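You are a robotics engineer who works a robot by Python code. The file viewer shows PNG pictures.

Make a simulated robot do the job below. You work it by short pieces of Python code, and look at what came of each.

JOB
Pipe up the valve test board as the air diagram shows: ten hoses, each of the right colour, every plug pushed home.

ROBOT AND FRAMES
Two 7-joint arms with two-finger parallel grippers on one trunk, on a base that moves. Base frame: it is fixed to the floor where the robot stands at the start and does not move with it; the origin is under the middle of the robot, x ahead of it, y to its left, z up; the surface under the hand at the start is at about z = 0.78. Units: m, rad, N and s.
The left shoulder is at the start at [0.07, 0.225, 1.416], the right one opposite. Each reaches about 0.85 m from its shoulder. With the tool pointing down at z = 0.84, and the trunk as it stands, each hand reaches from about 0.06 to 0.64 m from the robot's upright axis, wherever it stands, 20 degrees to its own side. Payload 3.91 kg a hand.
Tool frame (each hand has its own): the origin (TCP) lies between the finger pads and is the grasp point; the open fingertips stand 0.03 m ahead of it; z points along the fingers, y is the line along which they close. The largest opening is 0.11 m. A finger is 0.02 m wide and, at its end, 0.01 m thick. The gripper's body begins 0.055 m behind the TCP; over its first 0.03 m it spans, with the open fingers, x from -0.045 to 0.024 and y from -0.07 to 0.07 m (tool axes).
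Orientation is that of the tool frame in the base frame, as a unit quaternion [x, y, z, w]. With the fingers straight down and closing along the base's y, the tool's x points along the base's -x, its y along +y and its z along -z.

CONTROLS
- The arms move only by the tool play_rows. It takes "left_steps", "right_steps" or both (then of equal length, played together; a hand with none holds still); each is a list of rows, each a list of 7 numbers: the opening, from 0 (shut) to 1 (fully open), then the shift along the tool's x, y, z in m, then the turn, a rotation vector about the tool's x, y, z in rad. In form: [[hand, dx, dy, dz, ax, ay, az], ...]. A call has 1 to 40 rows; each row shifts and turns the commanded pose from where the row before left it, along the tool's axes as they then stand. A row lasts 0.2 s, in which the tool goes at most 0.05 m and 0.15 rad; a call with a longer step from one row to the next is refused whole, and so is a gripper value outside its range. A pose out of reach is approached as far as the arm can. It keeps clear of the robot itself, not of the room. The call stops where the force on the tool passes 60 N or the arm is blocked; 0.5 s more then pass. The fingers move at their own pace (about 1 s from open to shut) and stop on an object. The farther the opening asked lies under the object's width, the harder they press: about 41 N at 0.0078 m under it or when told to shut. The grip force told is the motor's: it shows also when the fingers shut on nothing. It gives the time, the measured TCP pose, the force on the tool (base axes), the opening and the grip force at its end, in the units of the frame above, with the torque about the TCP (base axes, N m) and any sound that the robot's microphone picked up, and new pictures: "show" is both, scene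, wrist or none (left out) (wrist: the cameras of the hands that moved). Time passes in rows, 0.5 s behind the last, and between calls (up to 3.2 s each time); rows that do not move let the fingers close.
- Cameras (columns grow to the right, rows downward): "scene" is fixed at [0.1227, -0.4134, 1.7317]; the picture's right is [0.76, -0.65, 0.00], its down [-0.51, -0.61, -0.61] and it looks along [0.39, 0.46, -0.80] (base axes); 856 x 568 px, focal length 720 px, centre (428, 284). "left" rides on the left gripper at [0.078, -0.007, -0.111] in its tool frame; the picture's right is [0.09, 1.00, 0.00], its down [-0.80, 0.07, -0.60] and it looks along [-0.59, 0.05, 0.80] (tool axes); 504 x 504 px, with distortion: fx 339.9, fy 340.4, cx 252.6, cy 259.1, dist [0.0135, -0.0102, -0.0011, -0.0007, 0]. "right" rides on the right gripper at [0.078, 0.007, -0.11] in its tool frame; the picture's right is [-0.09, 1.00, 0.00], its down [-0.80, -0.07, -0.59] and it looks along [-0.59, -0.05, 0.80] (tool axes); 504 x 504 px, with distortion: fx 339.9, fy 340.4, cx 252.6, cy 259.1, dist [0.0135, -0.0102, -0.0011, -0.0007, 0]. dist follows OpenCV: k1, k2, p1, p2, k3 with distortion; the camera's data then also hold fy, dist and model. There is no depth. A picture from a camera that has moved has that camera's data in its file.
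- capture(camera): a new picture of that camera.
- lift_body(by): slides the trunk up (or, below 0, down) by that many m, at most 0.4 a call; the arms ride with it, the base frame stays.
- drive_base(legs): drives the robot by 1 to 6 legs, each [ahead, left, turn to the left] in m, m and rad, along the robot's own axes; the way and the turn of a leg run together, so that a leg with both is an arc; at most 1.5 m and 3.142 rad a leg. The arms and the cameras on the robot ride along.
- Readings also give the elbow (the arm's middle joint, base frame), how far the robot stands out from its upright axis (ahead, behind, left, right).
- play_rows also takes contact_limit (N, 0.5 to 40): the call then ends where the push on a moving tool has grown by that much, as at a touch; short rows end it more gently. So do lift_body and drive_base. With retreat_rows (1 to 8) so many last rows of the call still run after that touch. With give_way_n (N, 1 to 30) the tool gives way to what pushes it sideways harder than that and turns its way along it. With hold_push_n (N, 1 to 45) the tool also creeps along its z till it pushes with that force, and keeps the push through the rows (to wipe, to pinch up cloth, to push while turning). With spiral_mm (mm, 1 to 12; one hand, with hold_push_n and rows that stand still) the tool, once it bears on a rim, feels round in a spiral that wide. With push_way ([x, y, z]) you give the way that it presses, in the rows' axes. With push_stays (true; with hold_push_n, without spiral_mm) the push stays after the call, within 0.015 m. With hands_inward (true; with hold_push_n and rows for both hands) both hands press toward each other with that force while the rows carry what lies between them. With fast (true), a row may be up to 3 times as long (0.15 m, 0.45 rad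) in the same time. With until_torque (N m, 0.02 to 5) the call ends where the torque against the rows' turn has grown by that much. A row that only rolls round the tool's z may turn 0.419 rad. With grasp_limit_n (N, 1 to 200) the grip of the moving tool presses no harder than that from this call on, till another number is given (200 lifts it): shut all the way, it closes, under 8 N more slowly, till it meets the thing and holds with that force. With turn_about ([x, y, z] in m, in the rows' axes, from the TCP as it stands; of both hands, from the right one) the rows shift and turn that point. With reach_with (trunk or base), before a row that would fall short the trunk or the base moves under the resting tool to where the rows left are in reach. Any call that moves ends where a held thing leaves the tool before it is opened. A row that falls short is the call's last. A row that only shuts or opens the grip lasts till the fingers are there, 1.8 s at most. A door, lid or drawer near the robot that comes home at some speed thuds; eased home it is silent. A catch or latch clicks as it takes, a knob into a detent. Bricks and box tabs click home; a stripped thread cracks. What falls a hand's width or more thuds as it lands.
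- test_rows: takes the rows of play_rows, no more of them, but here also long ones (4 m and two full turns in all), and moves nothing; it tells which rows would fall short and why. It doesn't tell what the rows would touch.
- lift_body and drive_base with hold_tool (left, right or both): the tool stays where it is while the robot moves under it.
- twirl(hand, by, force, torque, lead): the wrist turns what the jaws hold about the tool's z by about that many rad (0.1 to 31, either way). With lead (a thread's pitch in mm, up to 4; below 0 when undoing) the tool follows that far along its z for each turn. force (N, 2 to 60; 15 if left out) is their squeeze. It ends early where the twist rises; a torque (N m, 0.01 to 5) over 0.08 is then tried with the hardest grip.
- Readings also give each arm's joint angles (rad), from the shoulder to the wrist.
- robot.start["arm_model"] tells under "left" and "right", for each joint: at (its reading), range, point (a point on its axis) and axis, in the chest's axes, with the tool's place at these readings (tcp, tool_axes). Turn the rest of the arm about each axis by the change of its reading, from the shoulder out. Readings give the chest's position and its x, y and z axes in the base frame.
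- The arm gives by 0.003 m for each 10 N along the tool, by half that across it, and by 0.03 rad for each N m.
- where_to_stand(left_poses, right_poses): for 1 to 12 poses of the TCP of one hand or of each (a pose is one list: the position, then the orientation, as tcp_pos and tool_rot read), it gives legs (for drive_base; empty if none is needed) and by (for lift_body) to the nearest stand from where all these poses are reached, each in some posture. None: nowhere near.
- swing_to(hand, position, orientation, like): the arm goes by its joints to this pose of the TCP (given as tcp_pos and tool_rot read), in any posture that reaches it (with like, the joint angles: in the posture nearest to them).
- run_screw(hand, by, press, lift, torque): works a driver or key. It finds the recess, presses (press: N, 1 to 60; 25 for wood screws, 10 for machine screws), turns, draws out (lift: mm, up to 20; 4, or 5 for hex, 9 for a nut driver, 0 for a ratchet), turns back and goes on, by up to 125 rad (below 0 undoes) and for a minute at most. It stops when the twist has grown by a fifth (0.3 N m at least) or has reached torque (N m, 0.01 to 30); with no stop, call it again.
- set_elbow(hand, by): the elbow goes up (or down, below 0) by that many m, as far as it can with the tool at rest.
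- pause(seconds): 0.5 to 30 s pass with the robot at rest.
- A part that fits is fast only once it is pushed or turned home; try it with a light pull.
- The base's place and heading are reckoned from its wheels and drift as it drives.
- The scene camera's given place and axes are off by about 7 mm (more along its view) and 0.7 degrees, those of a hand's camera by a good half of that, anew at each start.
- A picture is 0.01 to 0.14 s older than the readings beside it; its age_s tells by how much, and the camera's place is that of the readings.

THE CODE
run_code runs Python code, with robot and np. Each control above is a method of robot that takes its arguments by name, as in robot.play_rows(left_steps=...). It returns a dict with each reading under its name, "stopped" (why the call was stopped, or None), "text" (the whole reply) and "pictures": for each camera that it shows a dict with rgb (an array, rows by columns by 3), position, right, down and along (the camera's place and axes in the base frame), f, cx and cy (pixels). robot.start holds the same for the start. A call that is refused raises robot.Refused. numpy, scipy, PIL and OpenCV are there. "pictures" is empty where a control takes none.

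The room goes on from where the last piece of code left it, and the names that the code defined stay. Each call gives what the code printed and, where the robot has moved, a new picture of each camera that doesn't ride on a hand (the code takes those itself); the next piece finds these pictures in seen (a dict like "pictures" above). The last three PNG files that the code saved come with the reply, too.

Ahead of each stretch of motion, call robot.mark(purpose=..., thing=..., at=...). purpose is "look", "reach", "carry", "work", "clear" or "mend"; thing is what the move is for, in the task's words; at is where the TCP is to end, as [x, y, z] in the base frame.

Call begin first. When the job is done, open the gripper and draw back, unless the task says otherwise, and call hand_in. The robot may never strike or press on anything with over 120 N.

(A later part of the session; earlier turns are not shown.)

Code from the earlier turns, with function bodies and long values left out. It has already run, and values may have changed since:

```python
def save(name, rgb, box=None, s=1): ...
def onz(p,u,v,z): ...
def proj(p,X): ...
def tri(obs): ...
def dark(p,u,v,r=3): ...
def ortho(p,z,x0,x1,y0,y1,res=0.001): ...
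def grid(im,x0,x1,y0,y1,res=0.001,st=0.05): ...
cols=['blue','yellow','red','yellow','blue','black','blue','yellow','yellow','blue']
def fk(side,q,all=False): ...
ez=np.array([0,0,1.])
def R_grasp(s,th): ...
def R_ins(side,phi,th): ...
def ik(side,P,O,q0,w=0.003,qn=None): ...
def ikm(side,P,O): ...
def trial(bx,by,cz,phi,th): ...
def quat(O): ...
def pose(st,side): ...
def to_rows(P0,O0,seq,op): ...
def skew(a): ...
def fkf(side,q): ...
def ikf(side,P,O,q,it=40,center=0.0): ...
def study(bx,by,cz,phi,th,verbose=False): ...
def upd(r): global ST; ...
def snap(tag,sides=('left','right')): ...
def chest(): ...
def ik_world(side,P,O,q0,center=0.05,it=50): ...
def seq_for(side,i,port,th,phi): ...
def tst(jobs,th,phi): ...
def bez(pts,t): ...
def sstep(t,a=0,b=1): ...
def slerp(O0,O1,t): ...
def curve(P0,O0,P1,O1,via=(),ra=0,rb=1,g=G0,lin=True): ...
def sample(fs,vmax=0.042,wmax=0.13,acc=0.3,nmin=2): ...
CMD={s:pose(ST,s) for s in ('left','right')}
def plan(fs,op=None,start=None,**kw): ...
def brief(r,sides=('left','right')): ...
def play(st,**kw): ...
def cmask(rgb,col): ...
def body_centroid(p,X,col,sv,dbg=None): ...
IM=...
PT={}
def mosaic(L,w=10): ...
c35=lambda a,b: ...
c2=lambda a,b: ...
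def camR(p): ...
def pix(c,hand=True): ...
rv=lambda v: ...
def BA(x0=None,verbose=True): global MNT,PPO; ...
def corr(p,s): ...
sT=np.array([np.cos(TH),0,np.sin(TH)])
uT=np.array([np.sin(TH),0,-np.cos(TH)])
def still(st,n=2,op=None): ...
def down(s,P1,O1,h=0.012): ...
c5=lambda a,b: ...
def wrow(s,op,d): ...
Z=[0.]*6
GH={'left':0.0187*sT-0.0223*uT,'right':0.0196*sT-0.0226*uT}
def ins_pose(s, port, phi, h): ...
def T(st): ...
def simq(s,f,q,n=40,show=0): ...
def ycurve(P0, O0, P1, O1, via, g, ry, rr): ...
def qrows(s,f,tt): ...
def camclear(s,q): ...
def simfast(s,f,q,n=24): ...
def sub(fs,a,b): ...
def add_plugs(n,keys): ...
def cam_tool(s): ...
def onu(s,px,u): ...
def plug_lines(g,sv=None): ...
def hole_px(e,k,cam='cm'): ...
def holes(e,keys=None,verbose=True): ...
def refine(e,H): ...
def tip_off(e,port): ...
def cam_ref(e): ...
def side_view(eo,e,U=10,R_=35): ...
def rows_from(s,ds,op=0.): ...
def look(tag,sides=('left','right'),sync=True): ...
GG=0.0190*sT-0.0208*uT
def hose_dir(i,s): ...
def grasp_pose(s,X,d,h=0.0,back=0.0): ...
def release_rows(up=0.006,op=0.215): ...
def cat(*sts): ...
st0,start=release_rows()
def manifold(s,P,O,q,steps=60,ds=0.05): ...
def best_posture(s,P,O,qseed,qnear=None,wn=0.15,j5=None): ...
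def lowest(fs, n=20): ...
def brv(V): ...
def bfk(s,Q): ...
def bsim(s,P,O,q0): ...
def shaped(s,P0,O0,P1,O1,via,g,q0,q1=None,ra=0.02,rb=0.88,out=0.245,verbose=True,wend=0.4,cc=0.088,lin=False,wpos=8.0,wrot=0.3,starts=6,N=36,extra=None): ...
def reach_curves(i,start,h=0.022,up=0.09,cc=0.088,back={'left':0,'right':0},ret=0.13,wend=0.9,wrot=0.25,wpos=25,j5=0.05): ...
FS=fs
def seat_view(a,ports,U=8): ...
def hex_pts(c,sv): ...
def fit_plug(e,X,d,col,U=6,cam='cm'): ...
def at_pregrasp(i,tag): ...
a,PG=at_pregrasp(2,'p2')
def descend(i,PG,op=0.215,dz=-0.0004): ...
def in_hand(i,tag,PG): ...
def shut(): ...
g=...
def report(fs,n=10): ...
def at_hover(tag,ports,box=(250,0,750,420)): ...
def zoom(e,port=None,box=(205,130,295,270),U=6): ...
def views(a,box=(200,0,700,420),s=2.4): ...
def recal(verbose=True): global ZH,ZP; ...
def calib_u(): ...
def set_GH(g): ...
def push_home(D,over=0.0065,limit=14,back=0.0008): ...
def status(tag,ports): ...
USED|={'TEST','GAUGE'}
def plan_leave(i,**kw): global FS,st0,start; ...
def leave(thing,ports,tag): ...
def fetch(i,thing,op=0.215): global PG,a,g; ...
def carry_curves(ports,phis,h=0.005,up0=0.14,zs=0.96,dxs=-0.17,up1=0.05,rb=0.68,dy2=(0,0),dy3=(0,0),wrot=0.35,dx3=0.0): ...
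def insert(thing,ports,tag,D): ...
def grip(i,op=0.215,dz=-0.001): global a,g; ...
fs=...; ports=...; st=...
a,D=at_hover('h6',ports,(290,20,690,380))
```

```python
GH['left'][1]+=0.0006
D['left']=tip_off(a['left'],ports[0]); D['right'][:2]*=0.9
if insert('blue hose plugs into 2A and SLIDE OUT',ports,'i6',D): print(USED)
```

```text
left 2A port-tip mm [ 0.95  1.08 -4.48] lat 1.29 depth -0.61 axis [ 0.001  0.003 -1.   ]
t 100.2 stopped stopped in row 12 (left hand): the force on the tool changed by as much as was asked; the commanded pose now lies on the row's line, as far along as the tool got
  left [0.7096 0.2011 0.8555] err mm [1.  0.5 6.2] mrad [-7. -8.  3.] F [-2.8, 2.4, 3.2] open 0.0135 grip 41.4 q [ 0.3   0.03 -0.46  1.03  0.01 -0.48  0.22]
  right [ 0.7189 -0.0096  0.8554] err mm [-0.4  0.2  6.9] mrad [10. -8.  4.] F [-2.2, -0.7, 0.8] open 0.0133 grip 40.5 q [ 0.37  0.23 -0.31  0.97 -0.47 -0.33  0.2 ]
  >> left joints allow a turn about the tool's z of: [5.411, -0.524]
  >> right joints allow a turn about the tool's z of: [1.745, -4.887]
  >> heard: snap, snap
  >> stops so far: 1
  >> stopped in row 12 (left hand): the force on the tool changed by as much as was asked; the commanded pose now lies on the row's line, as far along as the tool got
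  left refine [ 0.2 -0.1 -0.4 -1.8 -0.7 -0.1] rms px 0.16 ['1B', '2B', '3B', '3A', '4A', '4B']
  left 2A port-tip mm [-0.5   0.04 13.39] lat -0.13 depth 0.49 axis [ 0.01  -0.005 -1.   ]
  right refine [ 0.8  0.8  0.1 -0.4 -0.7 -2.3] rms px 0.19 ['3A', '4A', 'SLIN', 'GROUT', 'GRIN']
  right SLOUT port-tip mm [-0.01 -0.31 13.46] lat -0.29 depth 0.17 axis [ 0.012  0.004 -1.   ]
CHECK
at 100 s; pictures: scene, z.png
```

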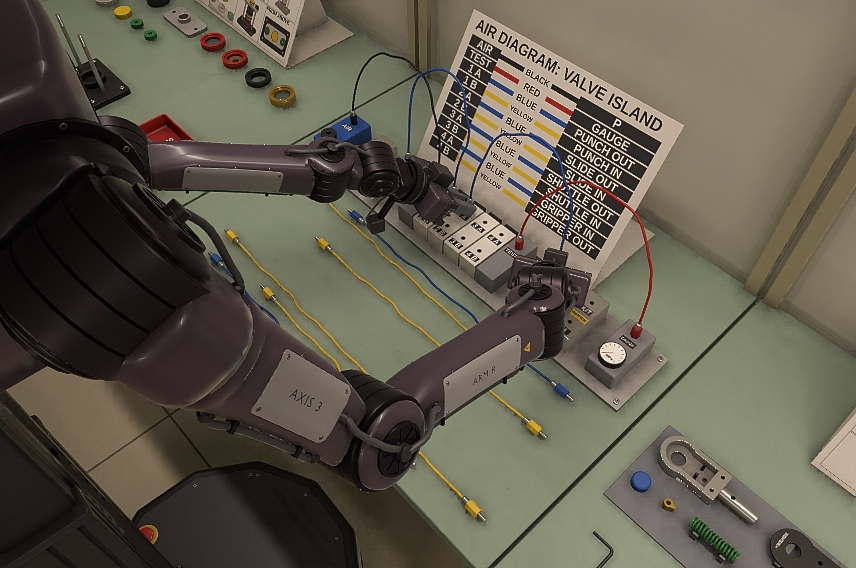

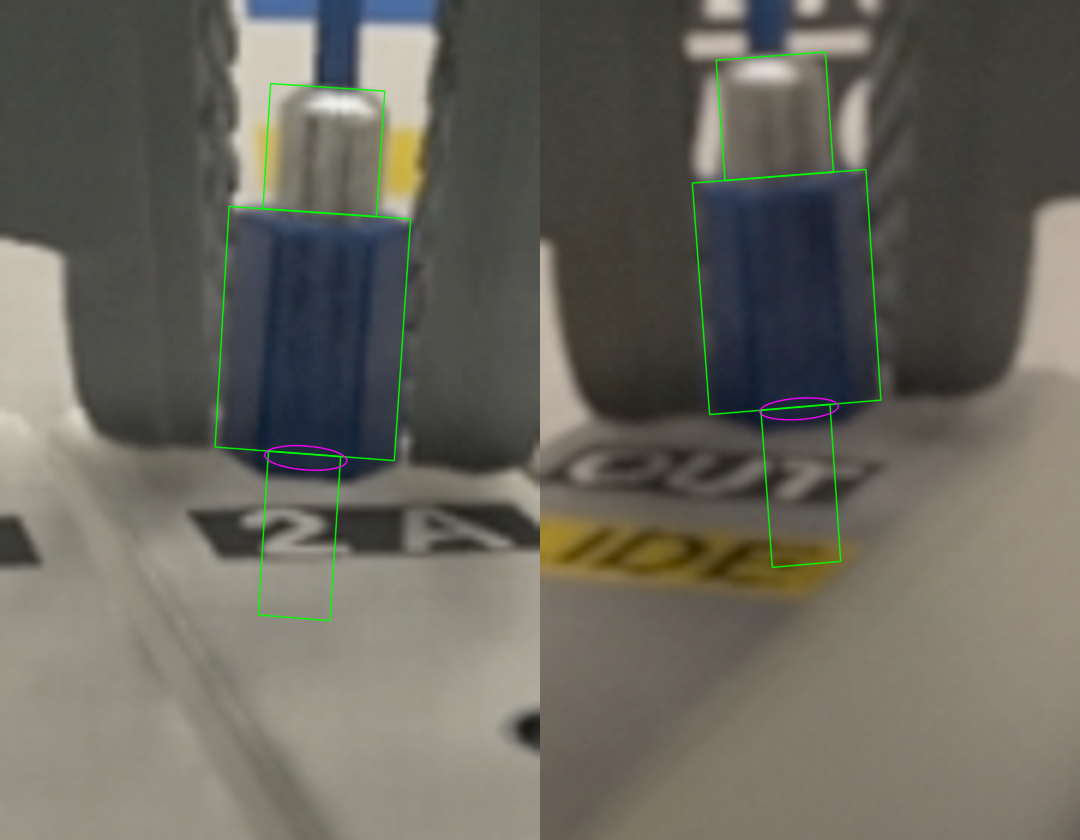

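```python
USED.update(ports)
for s in('left','right'): CMD[s]=(IM['i6'+s[0]]['Pm'],IM['i6'+s[0]]['Om'])
def plan_leave(i,up=0.006,**kw):
    global st0,start,FS
    st0,start=release_rows(up)
    if up==0: st0={k:v[1:] for k,v in st0.items()}
    FS=reach_curves(i,start,**kw); report(FS,10); lowest(FS)
    st=cat(st0,plan(FS,{'left':0.215,'right':0.215},start=start)); t=T(st); print(len(st['left_steps']),t); return t=='every row is in reach'
def insert(thing,ports,tag,D):
    global UP
    robot.mark(purpose='work',thing=thing,at=[float(x) for x in CMD['left'][0]+D['left']-0.0135*ez])
    r=push_home(D,over=0.006,limit=16); a,D2=status(tag,ports); UP=0.0055
    if r['stopped']:
        UP=0
        for s in a: CMD[s]=(a[s]['Pm'],a[s]['Om'])
    ok=r['text'].count('snap')>=2 and all(d[2]>0.0125 for d in D2.values())
    if ok: USED.update(ports)
    print('home' if ok else 'CHECK'); return ok
ok=plan_leave(0,up=0,back={'left':0.032,'right':0})
```

```text
left cost 1.26 w [ 0.15 -0.16 -0.    0.11 -0.07 -0.06 -0.   -0.12 -0.2   0.03 -0.01 -0.02  0.03 -0.   -0.02] 
   min j2 -0.09 margin 0.32 cam 0.085 err 0.0002 end [ 0.68 -0.09 -0.98  0.52 -0.08 -1.58 -0.71] want [ 0.67 -0.09 -0.99  0.53 -0.02 -1.58 -0.77]
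right cost 1.19 w [-0.26 -0.26  0.13 -0.03 -0.09  0.1  -0.07 -0.23  0.09  0.03  0.01 -0.02  0.03  0.   -0.02] 
   min j2 0.21 margin 0.43 cam 0.091 err 0.0002 end [ 0.63  0.21 -0.95  0.77 -0.25 -1.51 -0.72] want [ 0.59  0.2  -0.95  0.79  0.06 -1.52 -1.  ]
0.0 [0.731 0.196 0.837] [0.738 0.001 0.836] taut 0.195 [ 0.01 -0.   -1.  ] [ 0.01  0.   -1.  ] wrists 0.322
0.1 [0.706 0.205 0.865] [ 0.715 -0.014  0.864] taut 0.219 [ 0.01  0.   -1.  ] [ 0.01 -0.   -1.  ] wrists 0.346
0.2 [0.684 0.217 0.883] [ 0.696 -0.031  0.883] taut 0.236 [ 0.03  0.13 -0.99] [ 0.09 -0.17 -0.98] wrists 0.349
0.3 [0.665 0.231 0.894] [ 0.678 -0.049  0.893] taut 0.248 [ 0.03  0.36 -0.93] [ 0.2  -0.44 -0.88] wrists 0.329
0.4 [0.649 0.246 0.897] [ 0.663 -0.067  0.897] taut 0.262 [ 0.01  0.6  -0.8 ] [ 0.25 -0.66 -0.71] wrists 0.3
0.5 [0.635 0.261 0.894] [ 0.65  -0.085  0.894] taut 0.282 [-0.    0.78 -0.62] [ 0.23 -0.8  -0.55] wrists 0.27
0.6 [0.623 0.276 0.886] [ 0.638 -0.101  0.886] taut 0.305 [ 0.03  0.9  -0.44] [ 0.17 -0.91 -0.39] wrists 0.238
0.7 [0.612 0.289 0.873] [ 0.628 -0.115  0.874] taut 0.327 [ 0.05  0.96 -0.27] [ 0.11 -0.97 -0.22] wrists 0.201
0.8 [0.604 0.3   0.856] [ 0.621 -0.126  0.856] taut 0.347 [ 0.03  0.99 -0.13] [ 0.06 -0.99 -0.08] wrists 0.168
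0.9 [0.598 0.307 0.834] [ 0.615 -0.134  0.835] taut 0.361 [-0.02  1.   -0.02] [ 0.04 -1.   -0.01] wrists 0.151
1.0 [0.596 0.31  0.809] [ 0.613 -0.136  0.81 ] taut 0.367 [-0.04  1.   -0.  ] [ 0.04 -1.   -0.  ] wrists 0.15
  left lowest [0.599 0.221 0.841] over board [0.649 0.239 0.857]
  right lowest [ 0.61  -0.047  0.841] over board [ 0.661 -0.062  0.857]
23 every row is in reach
at 100 s; pictures: scene
```

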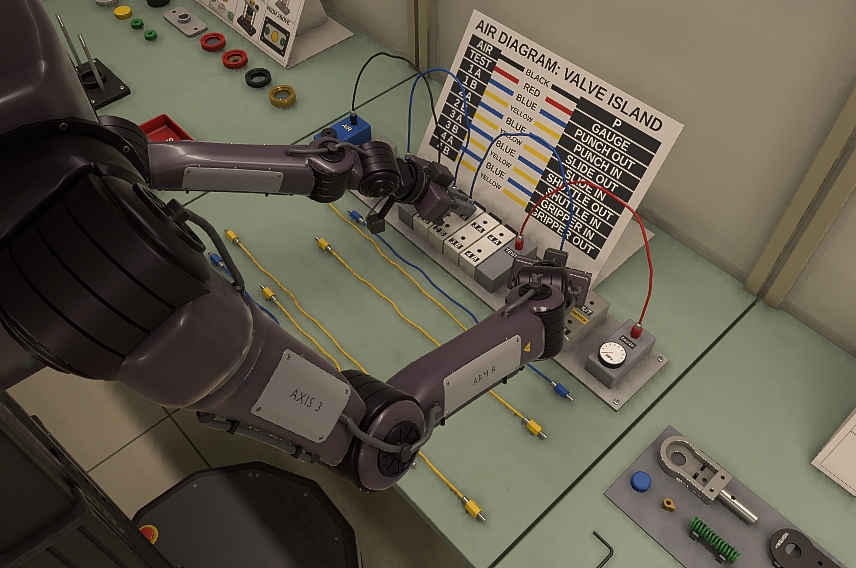

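```python
for back in(0.032,0.022,0.0):
    P1,O1=grasp_pose('left',PT['L0'],hose_dir(0,'left'),-0.001,back)
    q,e,mg,pts=ik_world('left',P1,O1,FS['left'].q,center=0,it=30); print(back,q.round(2),round(e,4),round(camclear('left',q),3))
P1,O1=grasp_pose('right',PT['R0'],hose_dir(0,'right'),-0.001); print(ik_world('right',P1,O1,FS['right'].q,center=0,it=30)[:2])
```

```text
0.032 [ 0.77 -0.26 -0.98  0.12  0.   -1.38 -0.77] 0.0013 0.107
0.022 [ 0.73 -0.18 -0.99  0.27 -0.06 -1.43 -0.73] 0.0 0.102
0.0 [ 0.68 -0.07 -0.99  0.44 -0.08 -1.49 -0.72] 0.0 0.099
(array([ 0.6562,  0.148 , -0.9904,  0.6092, -0.2156, -1.4146, -0.7267]), np.float64(1.5700924586837752e-16))
at 100 s; pictures: none, as the robot has not moved
```

```python
ok=plan_leave(0,up=0,back={'left':0.032,'right':0},h=0.052,up_=None) if False else None
st0,start=release_rows(0); st0={k:v[1:] for k,v in st0.items()}
FS=reach_curves(0,start,h=0.052,up=0.06,back={'left':0.032,'right':0}); lowest(FS)
opf={'left':lambda t: 0.215-(0.215-0.085)*sstep(t,0.4,0.9),'right':0.215}
t=T(cat(st0,plan(FS,opf,start=start))); print(t)
if t=='every row is in reach' and leave('blue hose in 2A and SLIDE OUT',ports,'r6'):
    robot.mark(purpose='reach',thing='blue hose for 3A and SHUTTLE OUT, both plugs',at=[float(x) for x in grasp_pose('left',PT['L0'],hose_dir(0,'left'))[0]])
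    r=play(plan(sub(FS,0.1,1),opf))
    if r['stopped'] is None:
        r=upd(robot.lift_body(by=-0.03)); print(r['stopped'],r['chest position'])
        a,PG=at_pregrasp(0,'p0')
        save('o.png',grid(ortho(a['left']['cm'],0.784,0.55,0.64,0.28,0.39,0.0001),0.55,0.64,0.28,0.39,0.0001,0.01))
        for s in a: print(s,a[s]['Pm']+a[s]['Om']@GG)
```

```text
left cost 1.09 w [ 0.15 -0.2   0.01  0.08 -0.07 -0.05 -0.01 -0.17 -0.15  0.03 -0.01 -0.02  0.03 -0.   -0.02] 
   min j2 0.0 margin 0.25 cam 0.086 err 0.0002 end [ 0.64  0.   -0.97  0.75 -0.02 -1.71 -0.79] want [ 0.63 -0.   -1.    0.75  0.1  -1.71 -0.9 ]
right cost 1.16 w [-0.26 -0.28  0.13 -0.03 -0.09  0.1  -0.06 -0.25  0.1   0.03  0.01 -0.02  0.02  0.   -0.01] 
   min j2 0.23 margin 0.37 cam 0.09 err 0.0002 end [ 0.59  0.27 -0.89  0.94 -0.25 -1.61 -0.77] want [ 0.57  0.27 -0.93  0.95  0.06 -1.61 -1.03]
  left lowest [0.584 0.254 0.859] over board [0.67  0.265 0.876]
  right lowest [ 0.595 -0.065  0.858] over board [0.647 0.006 0.876]
every row is in reach
t 102.9 stopped None
  left [0.6842 0.2099 0.8828] err mm [-0.  -0.9 -0.4] mrad [-3. -0. -0.] F [0.8, -0.7, -0.3] open 0.0235 grip 0.0 q [ 0.19  0.09 -0.45  1.28  0.   -0.59  0.22]
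  right [ 0.6944 -0.0242  0.8825] err mm [-2.5  0.6  0.1] mrad [ 4. -2. -4.] F [0.1, 0.0, -0.1] open 0.0233 grip 0.0 q [ 0.25  0.3  -0.26  1.21 -0.52 -0.42  0.27]
  >> left joints allow a turn about the tool's z of: [5.411, -0.698]
  >> right joints allow a turn about the tool's z of: [1.745, -4.887]
  >> stops so far: 1
  left refine [ 0.3  0.2 -0.  -1.  -0.1  0.8] rms px 0.1 ['1B', '2B', '3B', '3A', '4A', '4B']
  right refine [ 1.7  0.9 -0.  -0.8 -0.6 -1.7] rms px 0.14 ['4A', '4B', 'SLIN', 'GROUT', 'GRIN']
t 107.6 stopped None
  left [0.5966 0.2909 0.8584] err mm [ 0.  -0.1 -2.9] mrad [-5. -0. -5.] F [0.4, 0.7, -0.2] open 0.0089 grip 0.1 q [ 0.61  0.03 -0.98  0.81 -0.02 -1.73 -0.79]
  right [ 0.6126 -0.1175  0.8619] err mm [-0.2  0.3  0.6] mrad [-7. -5. -1.] F [0.5, -0.7, 0.1] open 0.0233 grip 0.0 q [ 0.57  0.29 -0.89  1.   -0.24 -1.64 -0.76]
  >> left joints allow a turn about the tool's z of: [3.142, -0.349]
  >> right joints allow a turn about the tool's z of: [5.411, -3.491]
  >> stops so far: 1
None [0.0826, 0.1453, 1.3531]
  L0 [0.595  0.3414 0.7885] vs map mm [ 0.5 -0.5 -0.1] yaw diff deg 0.1
  R0 [ 0.6149 -0.1368  0.7885] vs map mm [ 1.3  0.  -0.1] yaw diff deg -0.5
left [0.5962 0.3105 0.8095]
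right [ 0.613  -0.1361  0.8111]
at 109 s; pictures: scene, z.png, h.png, o.png
```

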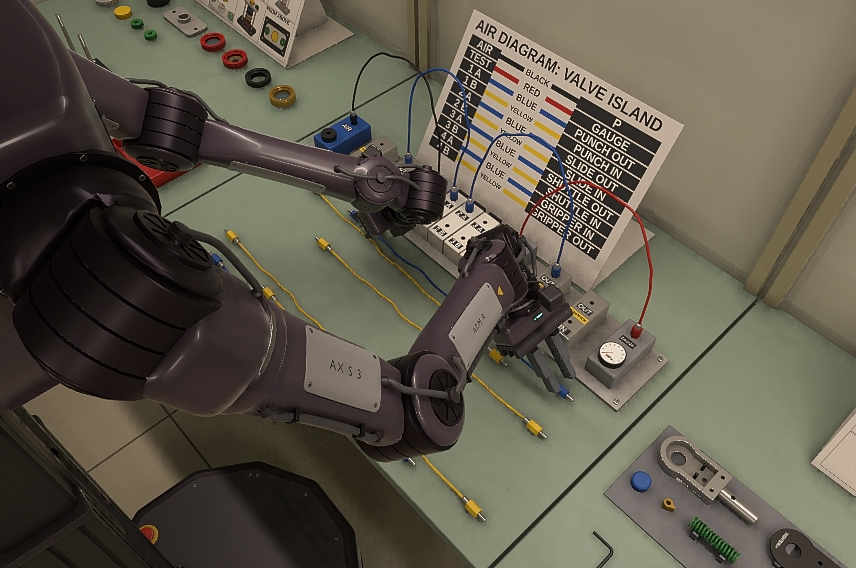

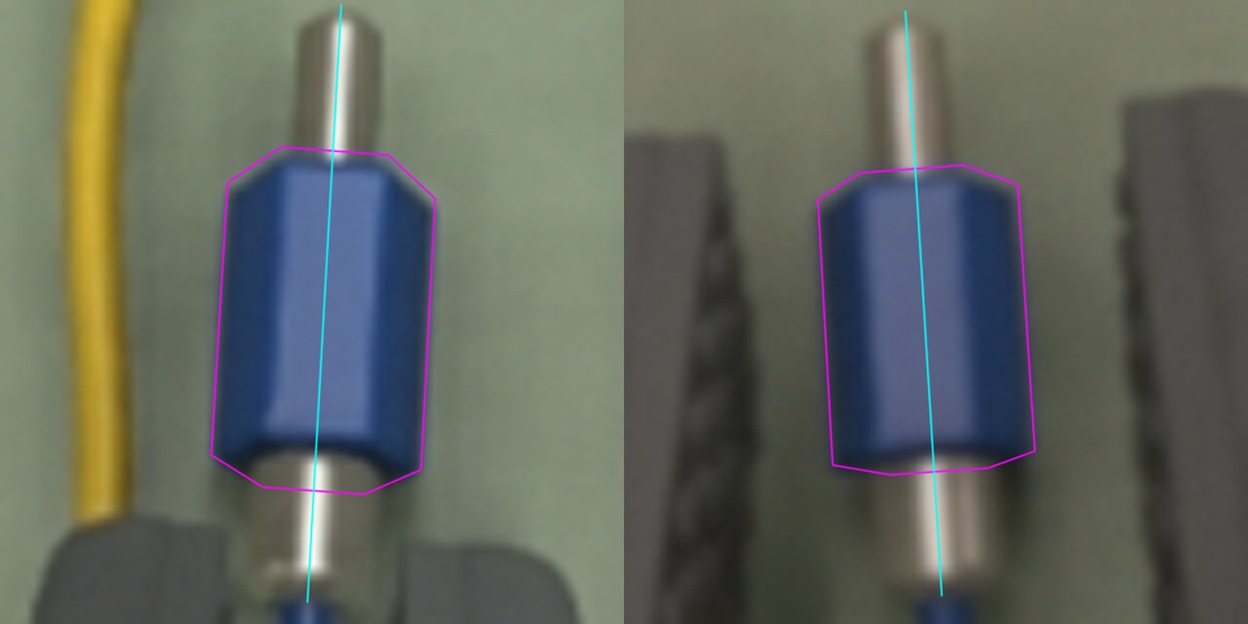

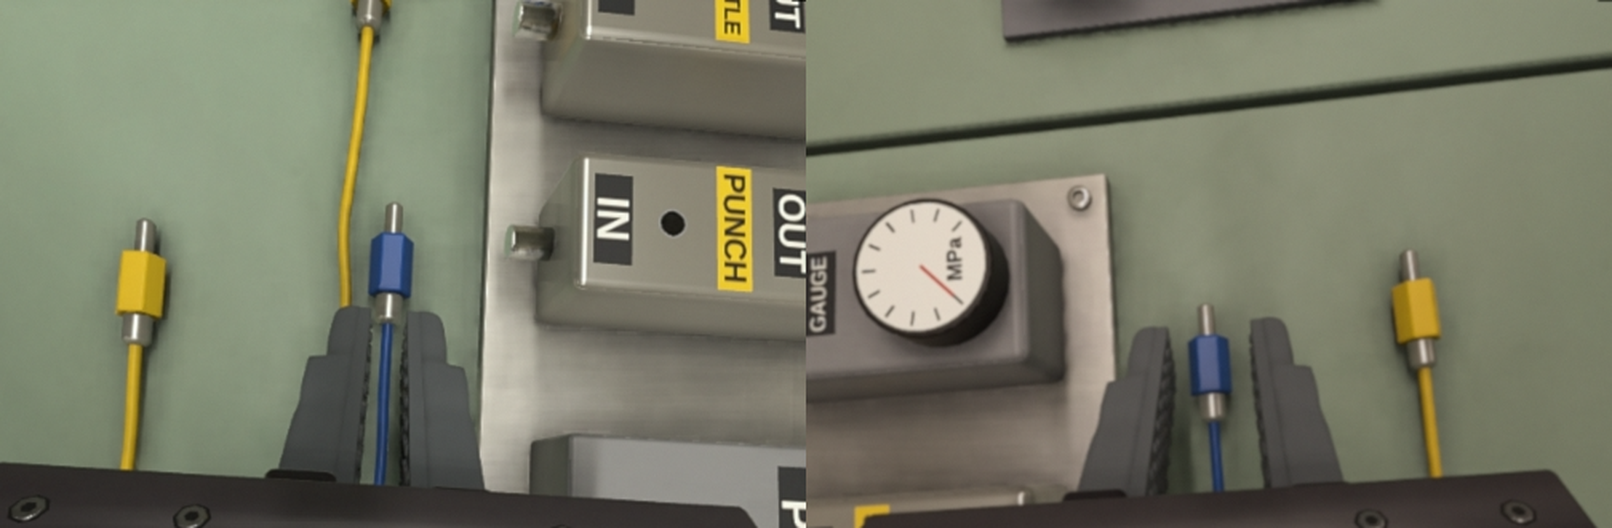

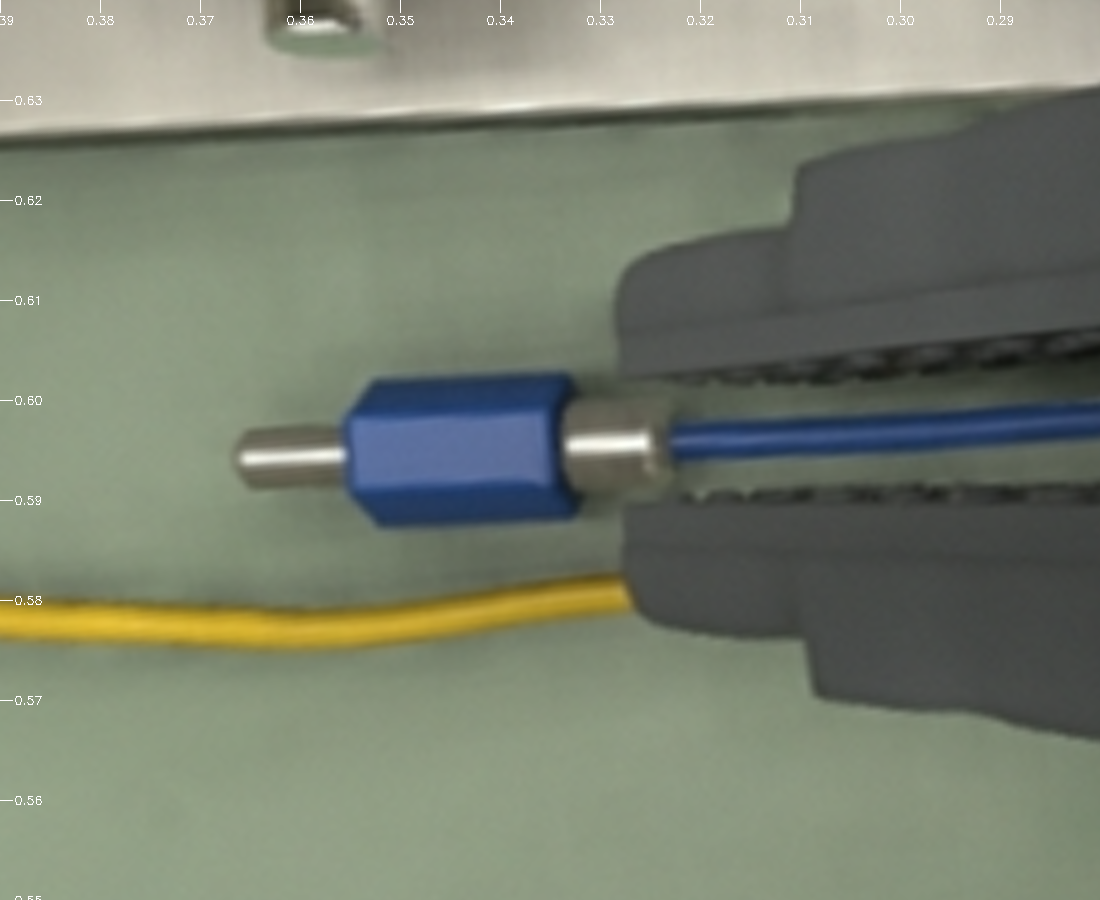

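```python
def straddle(i,sd,off,back=0.032,op0=0.085,op1=0.185):
    global a,g
    tg={s:grasp_pose(s,*PG[s],h=-0.0008) for s in PG}; fin=tg[sd]
    P,O=grasp_pose(sd,*PG[sd],h=0.0002,back=back); tg[sd]=(P+np.array([off,0,0]),O)
    ops={s:(op0 if s==sd else 0.215) for s in PG}
    st=plan({s:curve(*CMD[s],*tg[s],via=[tg[s][0]+tg[s][1]@GG+0.011*ez],rb=0.6,g=GG) for s in tg},ops,vmax=0.008,acc=0.4)
    r=play(still(st,2),contact_limit=6)
    if r['stopped'] or r[sd+'_mean force'][2]>3.5: print('CHECK landing'); return False
    a=look('s%d'%i,sync=False); e=a[sd]; cc,sv,im=fit_plug(e,*PG[sd],cols[i]); print('landed at z',e['Pm'][2],'plug moved',(cc-PG[sd][0])*1e3)
    save('l.png',e['p']['rgb'],(150,90,350,310),4)
    if e['Pm'][2]>0.8112: print('too high'); return False
    P1,O1=grasp_pose(sd,cc,sv,h=0); d=P1-e['Pm']; d[2]=0; PG[sd]=(cc,sv)
    lat=(d@e['Om'][:,1])*e['Om'][:,1]; fw=d-lat
    rows=[[op1]+Z]+rows_from(sd,[lat+fw*0.15,fw*0.25,fw*0.3,fw*0.2+[0,0,-0.0003],fw*0.1+[0,0,-0.0006]],op1)
    r=play(still({sd+'_steps':rows},2),contact_limit=8)
    a,g=in_hand(i,'g%d'%i,PG)
    return r['stopped'] is None and all(0.0175<g[s]@sT<0.0205 and abs(g[s][1])<0.002 and g[s]@uT>-0.0224 for s in g)
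def close_on(i):
    global a,g
    r=shut(); a,g=in_hand(i,'g%dc'%i,PG); set_GH(g)
    for s in g:
        if r[s+'_mean force'][2]<0.6: GH[s]=GH[s]-0.0004*uT
    return all(0.0125<r[s+'_opening']<0.0145 for s in g)
ok=straddle(0,'left',0.0012); print(ok)
save('h.png',np.hstack([a['left']['p']['rgb'][:330],a['right']['p']['rgb'][:330]]),None,1.6)
```

```text
t 110.3 stopped None
  left [0.5984 0.2916 0.8093] err mm [ 0.   1.1 -0.2] mrad [ 5. -4.  2.] F [-1.0, 0.6, 1.4] open 0.0089 grip 0.0 q [ 0.64 -0.04 -1.    0.64  0.02 -1.64 -0.79]
  right [ 0.6134 -0.1187  0.8098] err mm [-0.9 -0.9  1.3] mrad [ 7.  3. -2.] F [-1.1, -0.5, 0.7] open 0.0232 grip 0.0 q [ 0.59  0.25 -0.92  0.86 -0.22 -1.56 -0.76]
  >> left_mean force: [-0.14, -0.07, 0.3]
  >> right_mean force: [-0.15, 0.01, 0.56]
  >> left joints allow a turn about the tool's z of: [2.793, -1.571]
  >> right joints allow a turn about the tool's z of: [5.236, -3.316]
  >> stops so far: 1
landed at z 0.8094873273498393 plug moved [0.1683 1.1562 0.    ]
t 113.0 stopped None
  left [0.5957 0.3207 0.809 ] err mm [ 0.3 -2.   0.4] mrad [ 1. -4.  2.] F [-0.7, -1.1, 1.5] open 0.021 grip 0.1 q [ 0.6   0.06 -0.98  0.76  0.   -1.66 -0.81]
  right [ 0.6133 -0.1187  0.8097] err mm [-1.  -0.9  1.2] mrad [ 8.  1. -1.] F [-0.9, 0.9, 1.9] open 0.0233 grip 0.1 q [ 0.59  0.25 -0.92  0.86 -0.22 -1.56 -0.76]
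  >> left_mean force: [0.25, -2.07, 2.24]
  >> right_mean force: [0.19, 0.41, 1.86]
  >> left joints allow a turn about the tool's z of: [3.142, -2.443]
  >> stops so far: 1
  left s 0.0206 y -0.0002 u -0.0213 axis y -0.002 z 0.8098
  right s 0.0188 y 0.0003 u -0.0205 axis y -0.005 z 0.8091
False
at 113 s; pictures: scene, l.png, z.png, h.png
```

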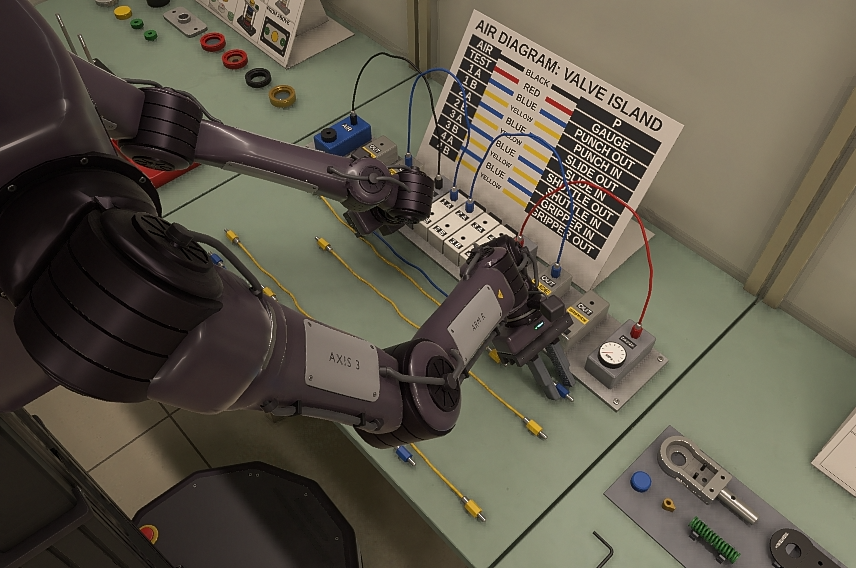

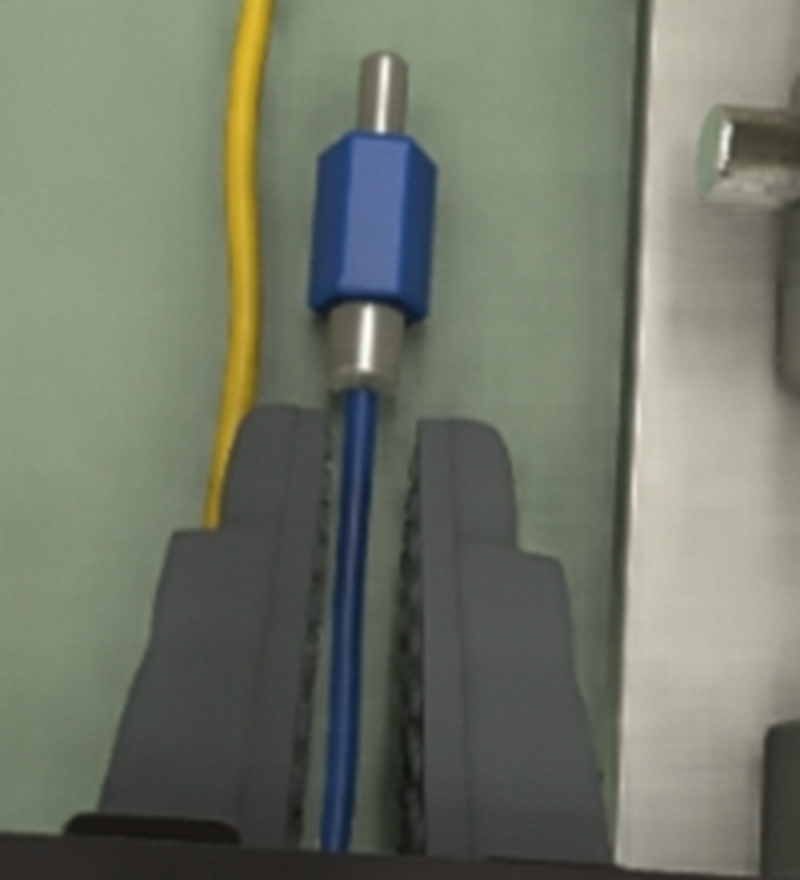

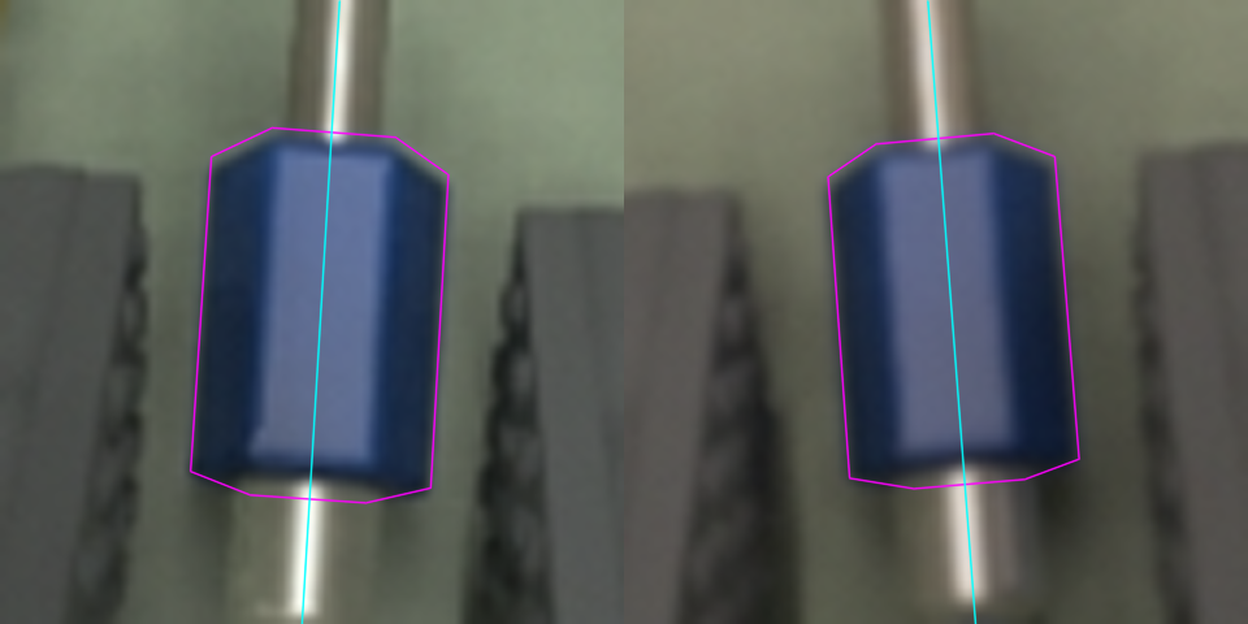

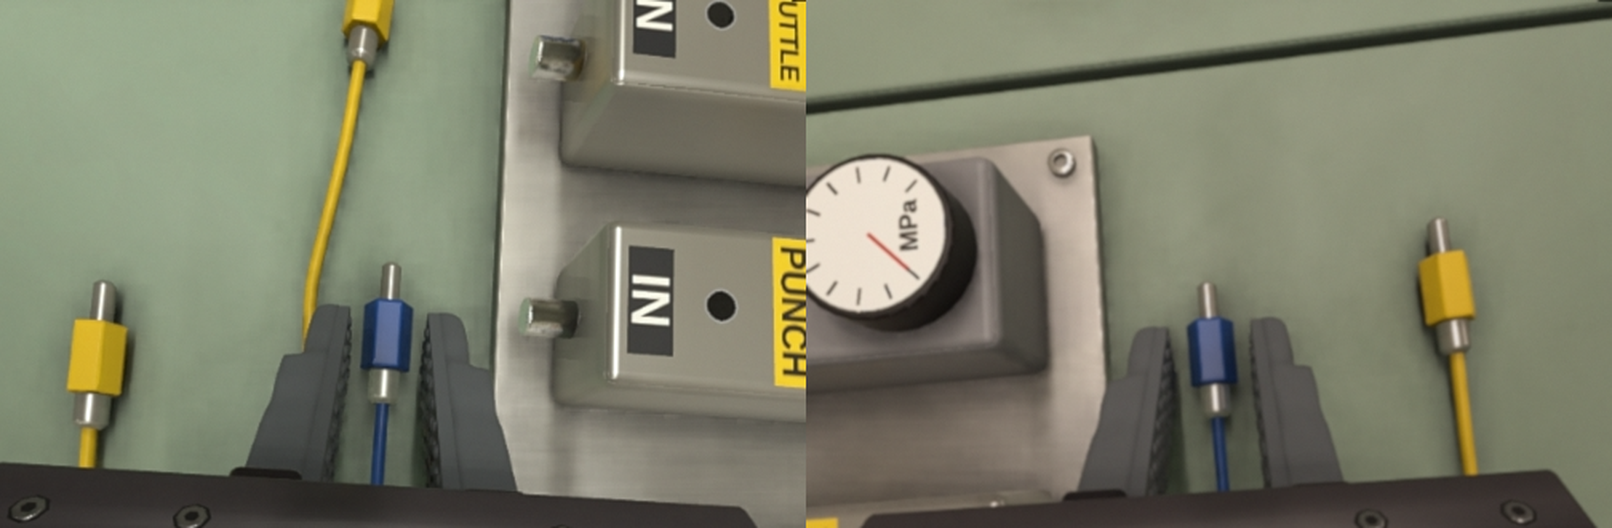

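```python
print(close_on(0))
ports=('SHOUT','3A')
fs=carry_curves(ports,(62,66),dy2=(0.0,-0.03),dy3=(0.0,-0.0),dxs=-0.16); report(fs); lowest(fs)
st=plan(fs); print(len(st['left_steps']),T(st))
```

```text
t 113.8 stopped None
  left [0.5952 0.3212 0.8089] err mm [-0.2 -1.5  0.3] mrad [ 4. -0.  2.] F [-1.8, -0.1, 2.9] open 0.0133 grip 41.1 q [ 0.6   0.06 -0.98  0.76  0.   -1.66 -0.81]
  right [ 0.6129 -0.1191  0.8098] err mm [-1.4 -1.3  1.3] mrad [ 7.  3. -2.] F [-0.6, -0.1, 1.2] open 0.0135 grip 41.3 q [ 0.59  0.25 -0.92  0.87 -0.22 -1.56 -0.76]
  >> left_mean force: [-0.78, -1.11, 2.8]
  >> right_mean force: [0.0, 0.47, 0.88]
  >> left joints allow a turn about the tool's z of: [3.142, -2.443]
  >> right joints allow a turn about the tool's z of: [5.236, -3.316]
  >> stops so far: 1
  left s 0.0202 y 0.0001 u -0.0208 axis y -0.032 z 0.8092
  right s 0.0185 y -0.0001 u -0.0205 axis y 0.042 z 0.8091
True
left cost 2.55 w [-0.04 -0.11 -0.05  0.05 -0.18 -0.25  0.28 -0.27 -0.09  0.   -0.   -0.    0.   -0.   -0.  ] 
   min j2 0.05 margin 0.32 cam 0.091 err 0.0011 end [ 0.29  0.26  0.2   1.08 -0.8  -0.52  0.04] want [ 0.32  0.11  0.44  1.08 -0.81 -0.68 -0.19]
right cost 1.35 w [-0.09 -0.13  0.04 -0.13 -0.05  0.14 -0.17 -0.28  0.03  0.    0.   -0.    0.    0.   -0.  ] 
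   min j2 -0.01 margin 0.4 cam 0.087 err 0.0004 end [ 0.38 -0.01 -0.53  1.08 -0.08 -0.59  0.23] want [ 0.5   0.15 -0.82  1.08 -0.13 -0.56  0.6 ]
0.0 [0.594 0.343 0.787] [ 0.615 -0.136  0.787] taut 0.399 [-0.04  1.   -0.  ] [ 0.03 -1.   -0.  ] wrists 0.182
0.1 [0.593 0.344 0.836] [ 0.613 -0.119  0.837] taut 0.384 [-0.01  0.97 -0.23] [ 0.  -1.  -0.1] wrists 0.222
0.2 [0.593 0.353 0.873] [ 0.612 -0.083  0.874] taut 0.362 [ 0.15  0.89 -0.44] [ 0.04 -0.96 -0.28] wrists 0.278
0.3 [0.597 0.366 0.899] [ 0.614 -0.037  0.9  ] taut 0.339 [ 0.28  0.78 -0.57] [ 0.1  -0.85 -0.52] wrists 0.332
0.4 [0.606 0.382 0.914] [0.622 0.012 0.915] taut 0.320 [ 0.28  0.63 -0.72] [ 0.15 -0.63 -0.76] wrists 0.375
0.5 [0.622 0.396 0.92 ] [0.636 0.058 0.92 ] taut 0.310 [ 0.18  0.39 -0.9 ] [ 0.14 -0.34 -0.93] wrists 0.41
0.6 [0.644 0.409 0.917] [0.656 0.097 0.918] taut 0.305 [ 0.04  0.1  -0.99] [ 0.04 -0.08 -1.  ] wrists 0.436
0.7 [0.669 0.418 0.908] [0.681 0.126 0.908] taut 0.292 [ 0.  0. -1.] [ 0. -0. -1.] wrists 0.433
0.8 [0.694 0.423 0.893] [0.705 0.145 0.893] taut 0.278 [ 0.  0. -1.] [ 0. -0. -1.] wrists 0.419
0.9 [0.713 0.425 0.875] [0.725 0.155 0.875] taut 0.270 [ 0.  0. -1.] [ 0. -0. -1.] wrists 0.411
1.0 [0.722 0.426 0.855] [0.733 0.157 0.855] taut 0.268 [ 0.  0. -1.] [ 0. -0. -1.] wrists 0.409
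  left lowest [0.598 0.252 0.818] over board [0.648 0.271 0.834]
  right lowest [ 0.612 -0.047  0.818] over board [ 0.663 -0.063  0.834]
24 every row is in reach
at 114 s; pictures: scene, z.png
```

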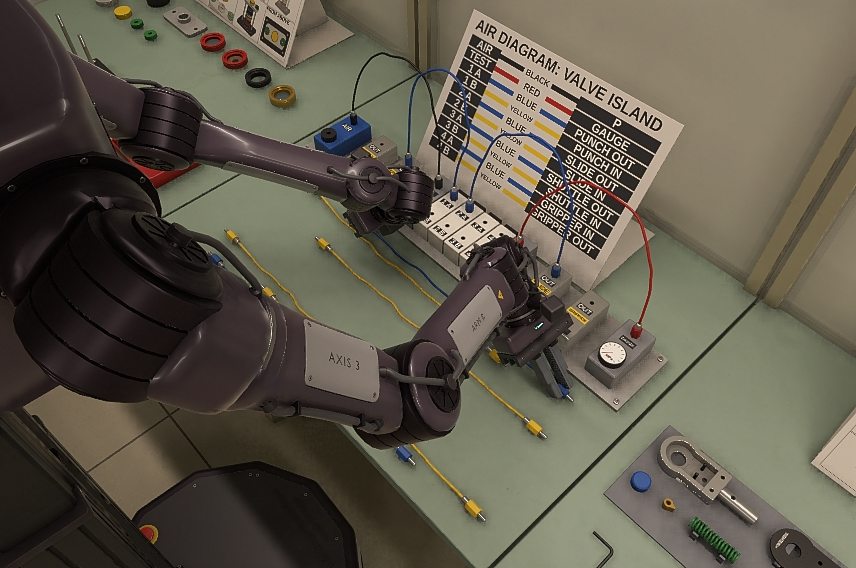

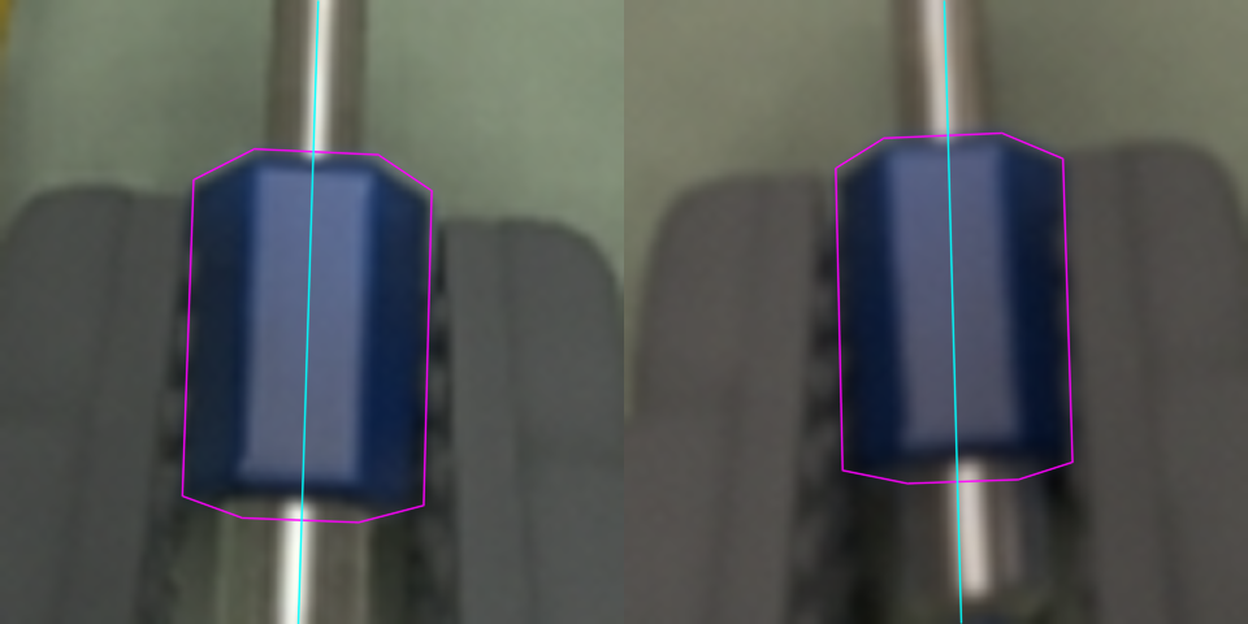

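```python
robot.mark(purpose='carry',thing='blue hose to SHUTTLE OUT and 3A',at=[float(x) for x in fs['left'](1)[0]])
r=play(still(st,1))
a,D=at_hover('h0',ports,(280,10,680,370))
```

```text
t 119.7 stopped None
  left [0.7021 0.4361 0.8753] err mm [-0.2 -0.   0.2] mrad [ 4. -1.  4.] F [0.2, 0.0, -0.7] open 0.0133 grip 40.9 q [ 0.26  0.29  0.16  1.14 -0.79 -0.5   0.1 ]
  right [0.7142 0.1471 0.8737] err mm [ 0.8 -1.6  0.3] mrad [3. 1. 2.] F [0.0, 0.0, -0.5] open 0.0135 grip 40.6 q [ 0.35  0.   -0.5   1.12 -0.09 -0.61  0.21]
  >> left joints allow a turn about the tool's z of: [4.712, -2.094]
  >> right joints allow a turn about the tool's z of: [0.349, -5.411]
  >> stops so far: 1
  left refine [ 1.  -0.7  0.3 -0.3 -0.2 -0.3] rms px 0.16 ['SHOUT', 'SHIN', 'PUIN']
  left SHOUT port-tip mm [-0.65  0.57 -5.23] lat 0.18 depth 0.84 axis [ 0.001  0.003 -1.   ]
  right refine [ 0.8  0.8 -0.1 -1.7  0.1  0.3] rms px 0.14 ['1B', '2B', '3B', '3A', '4A', '4B']
  right 3A port-tip mm [-1.99  1.48 -5.28] lat 2.16 depth 1.21 axis [-0.001  0.    -1.   ]
at 120 s; pictures: scene, h.png, s.png, z.png
```

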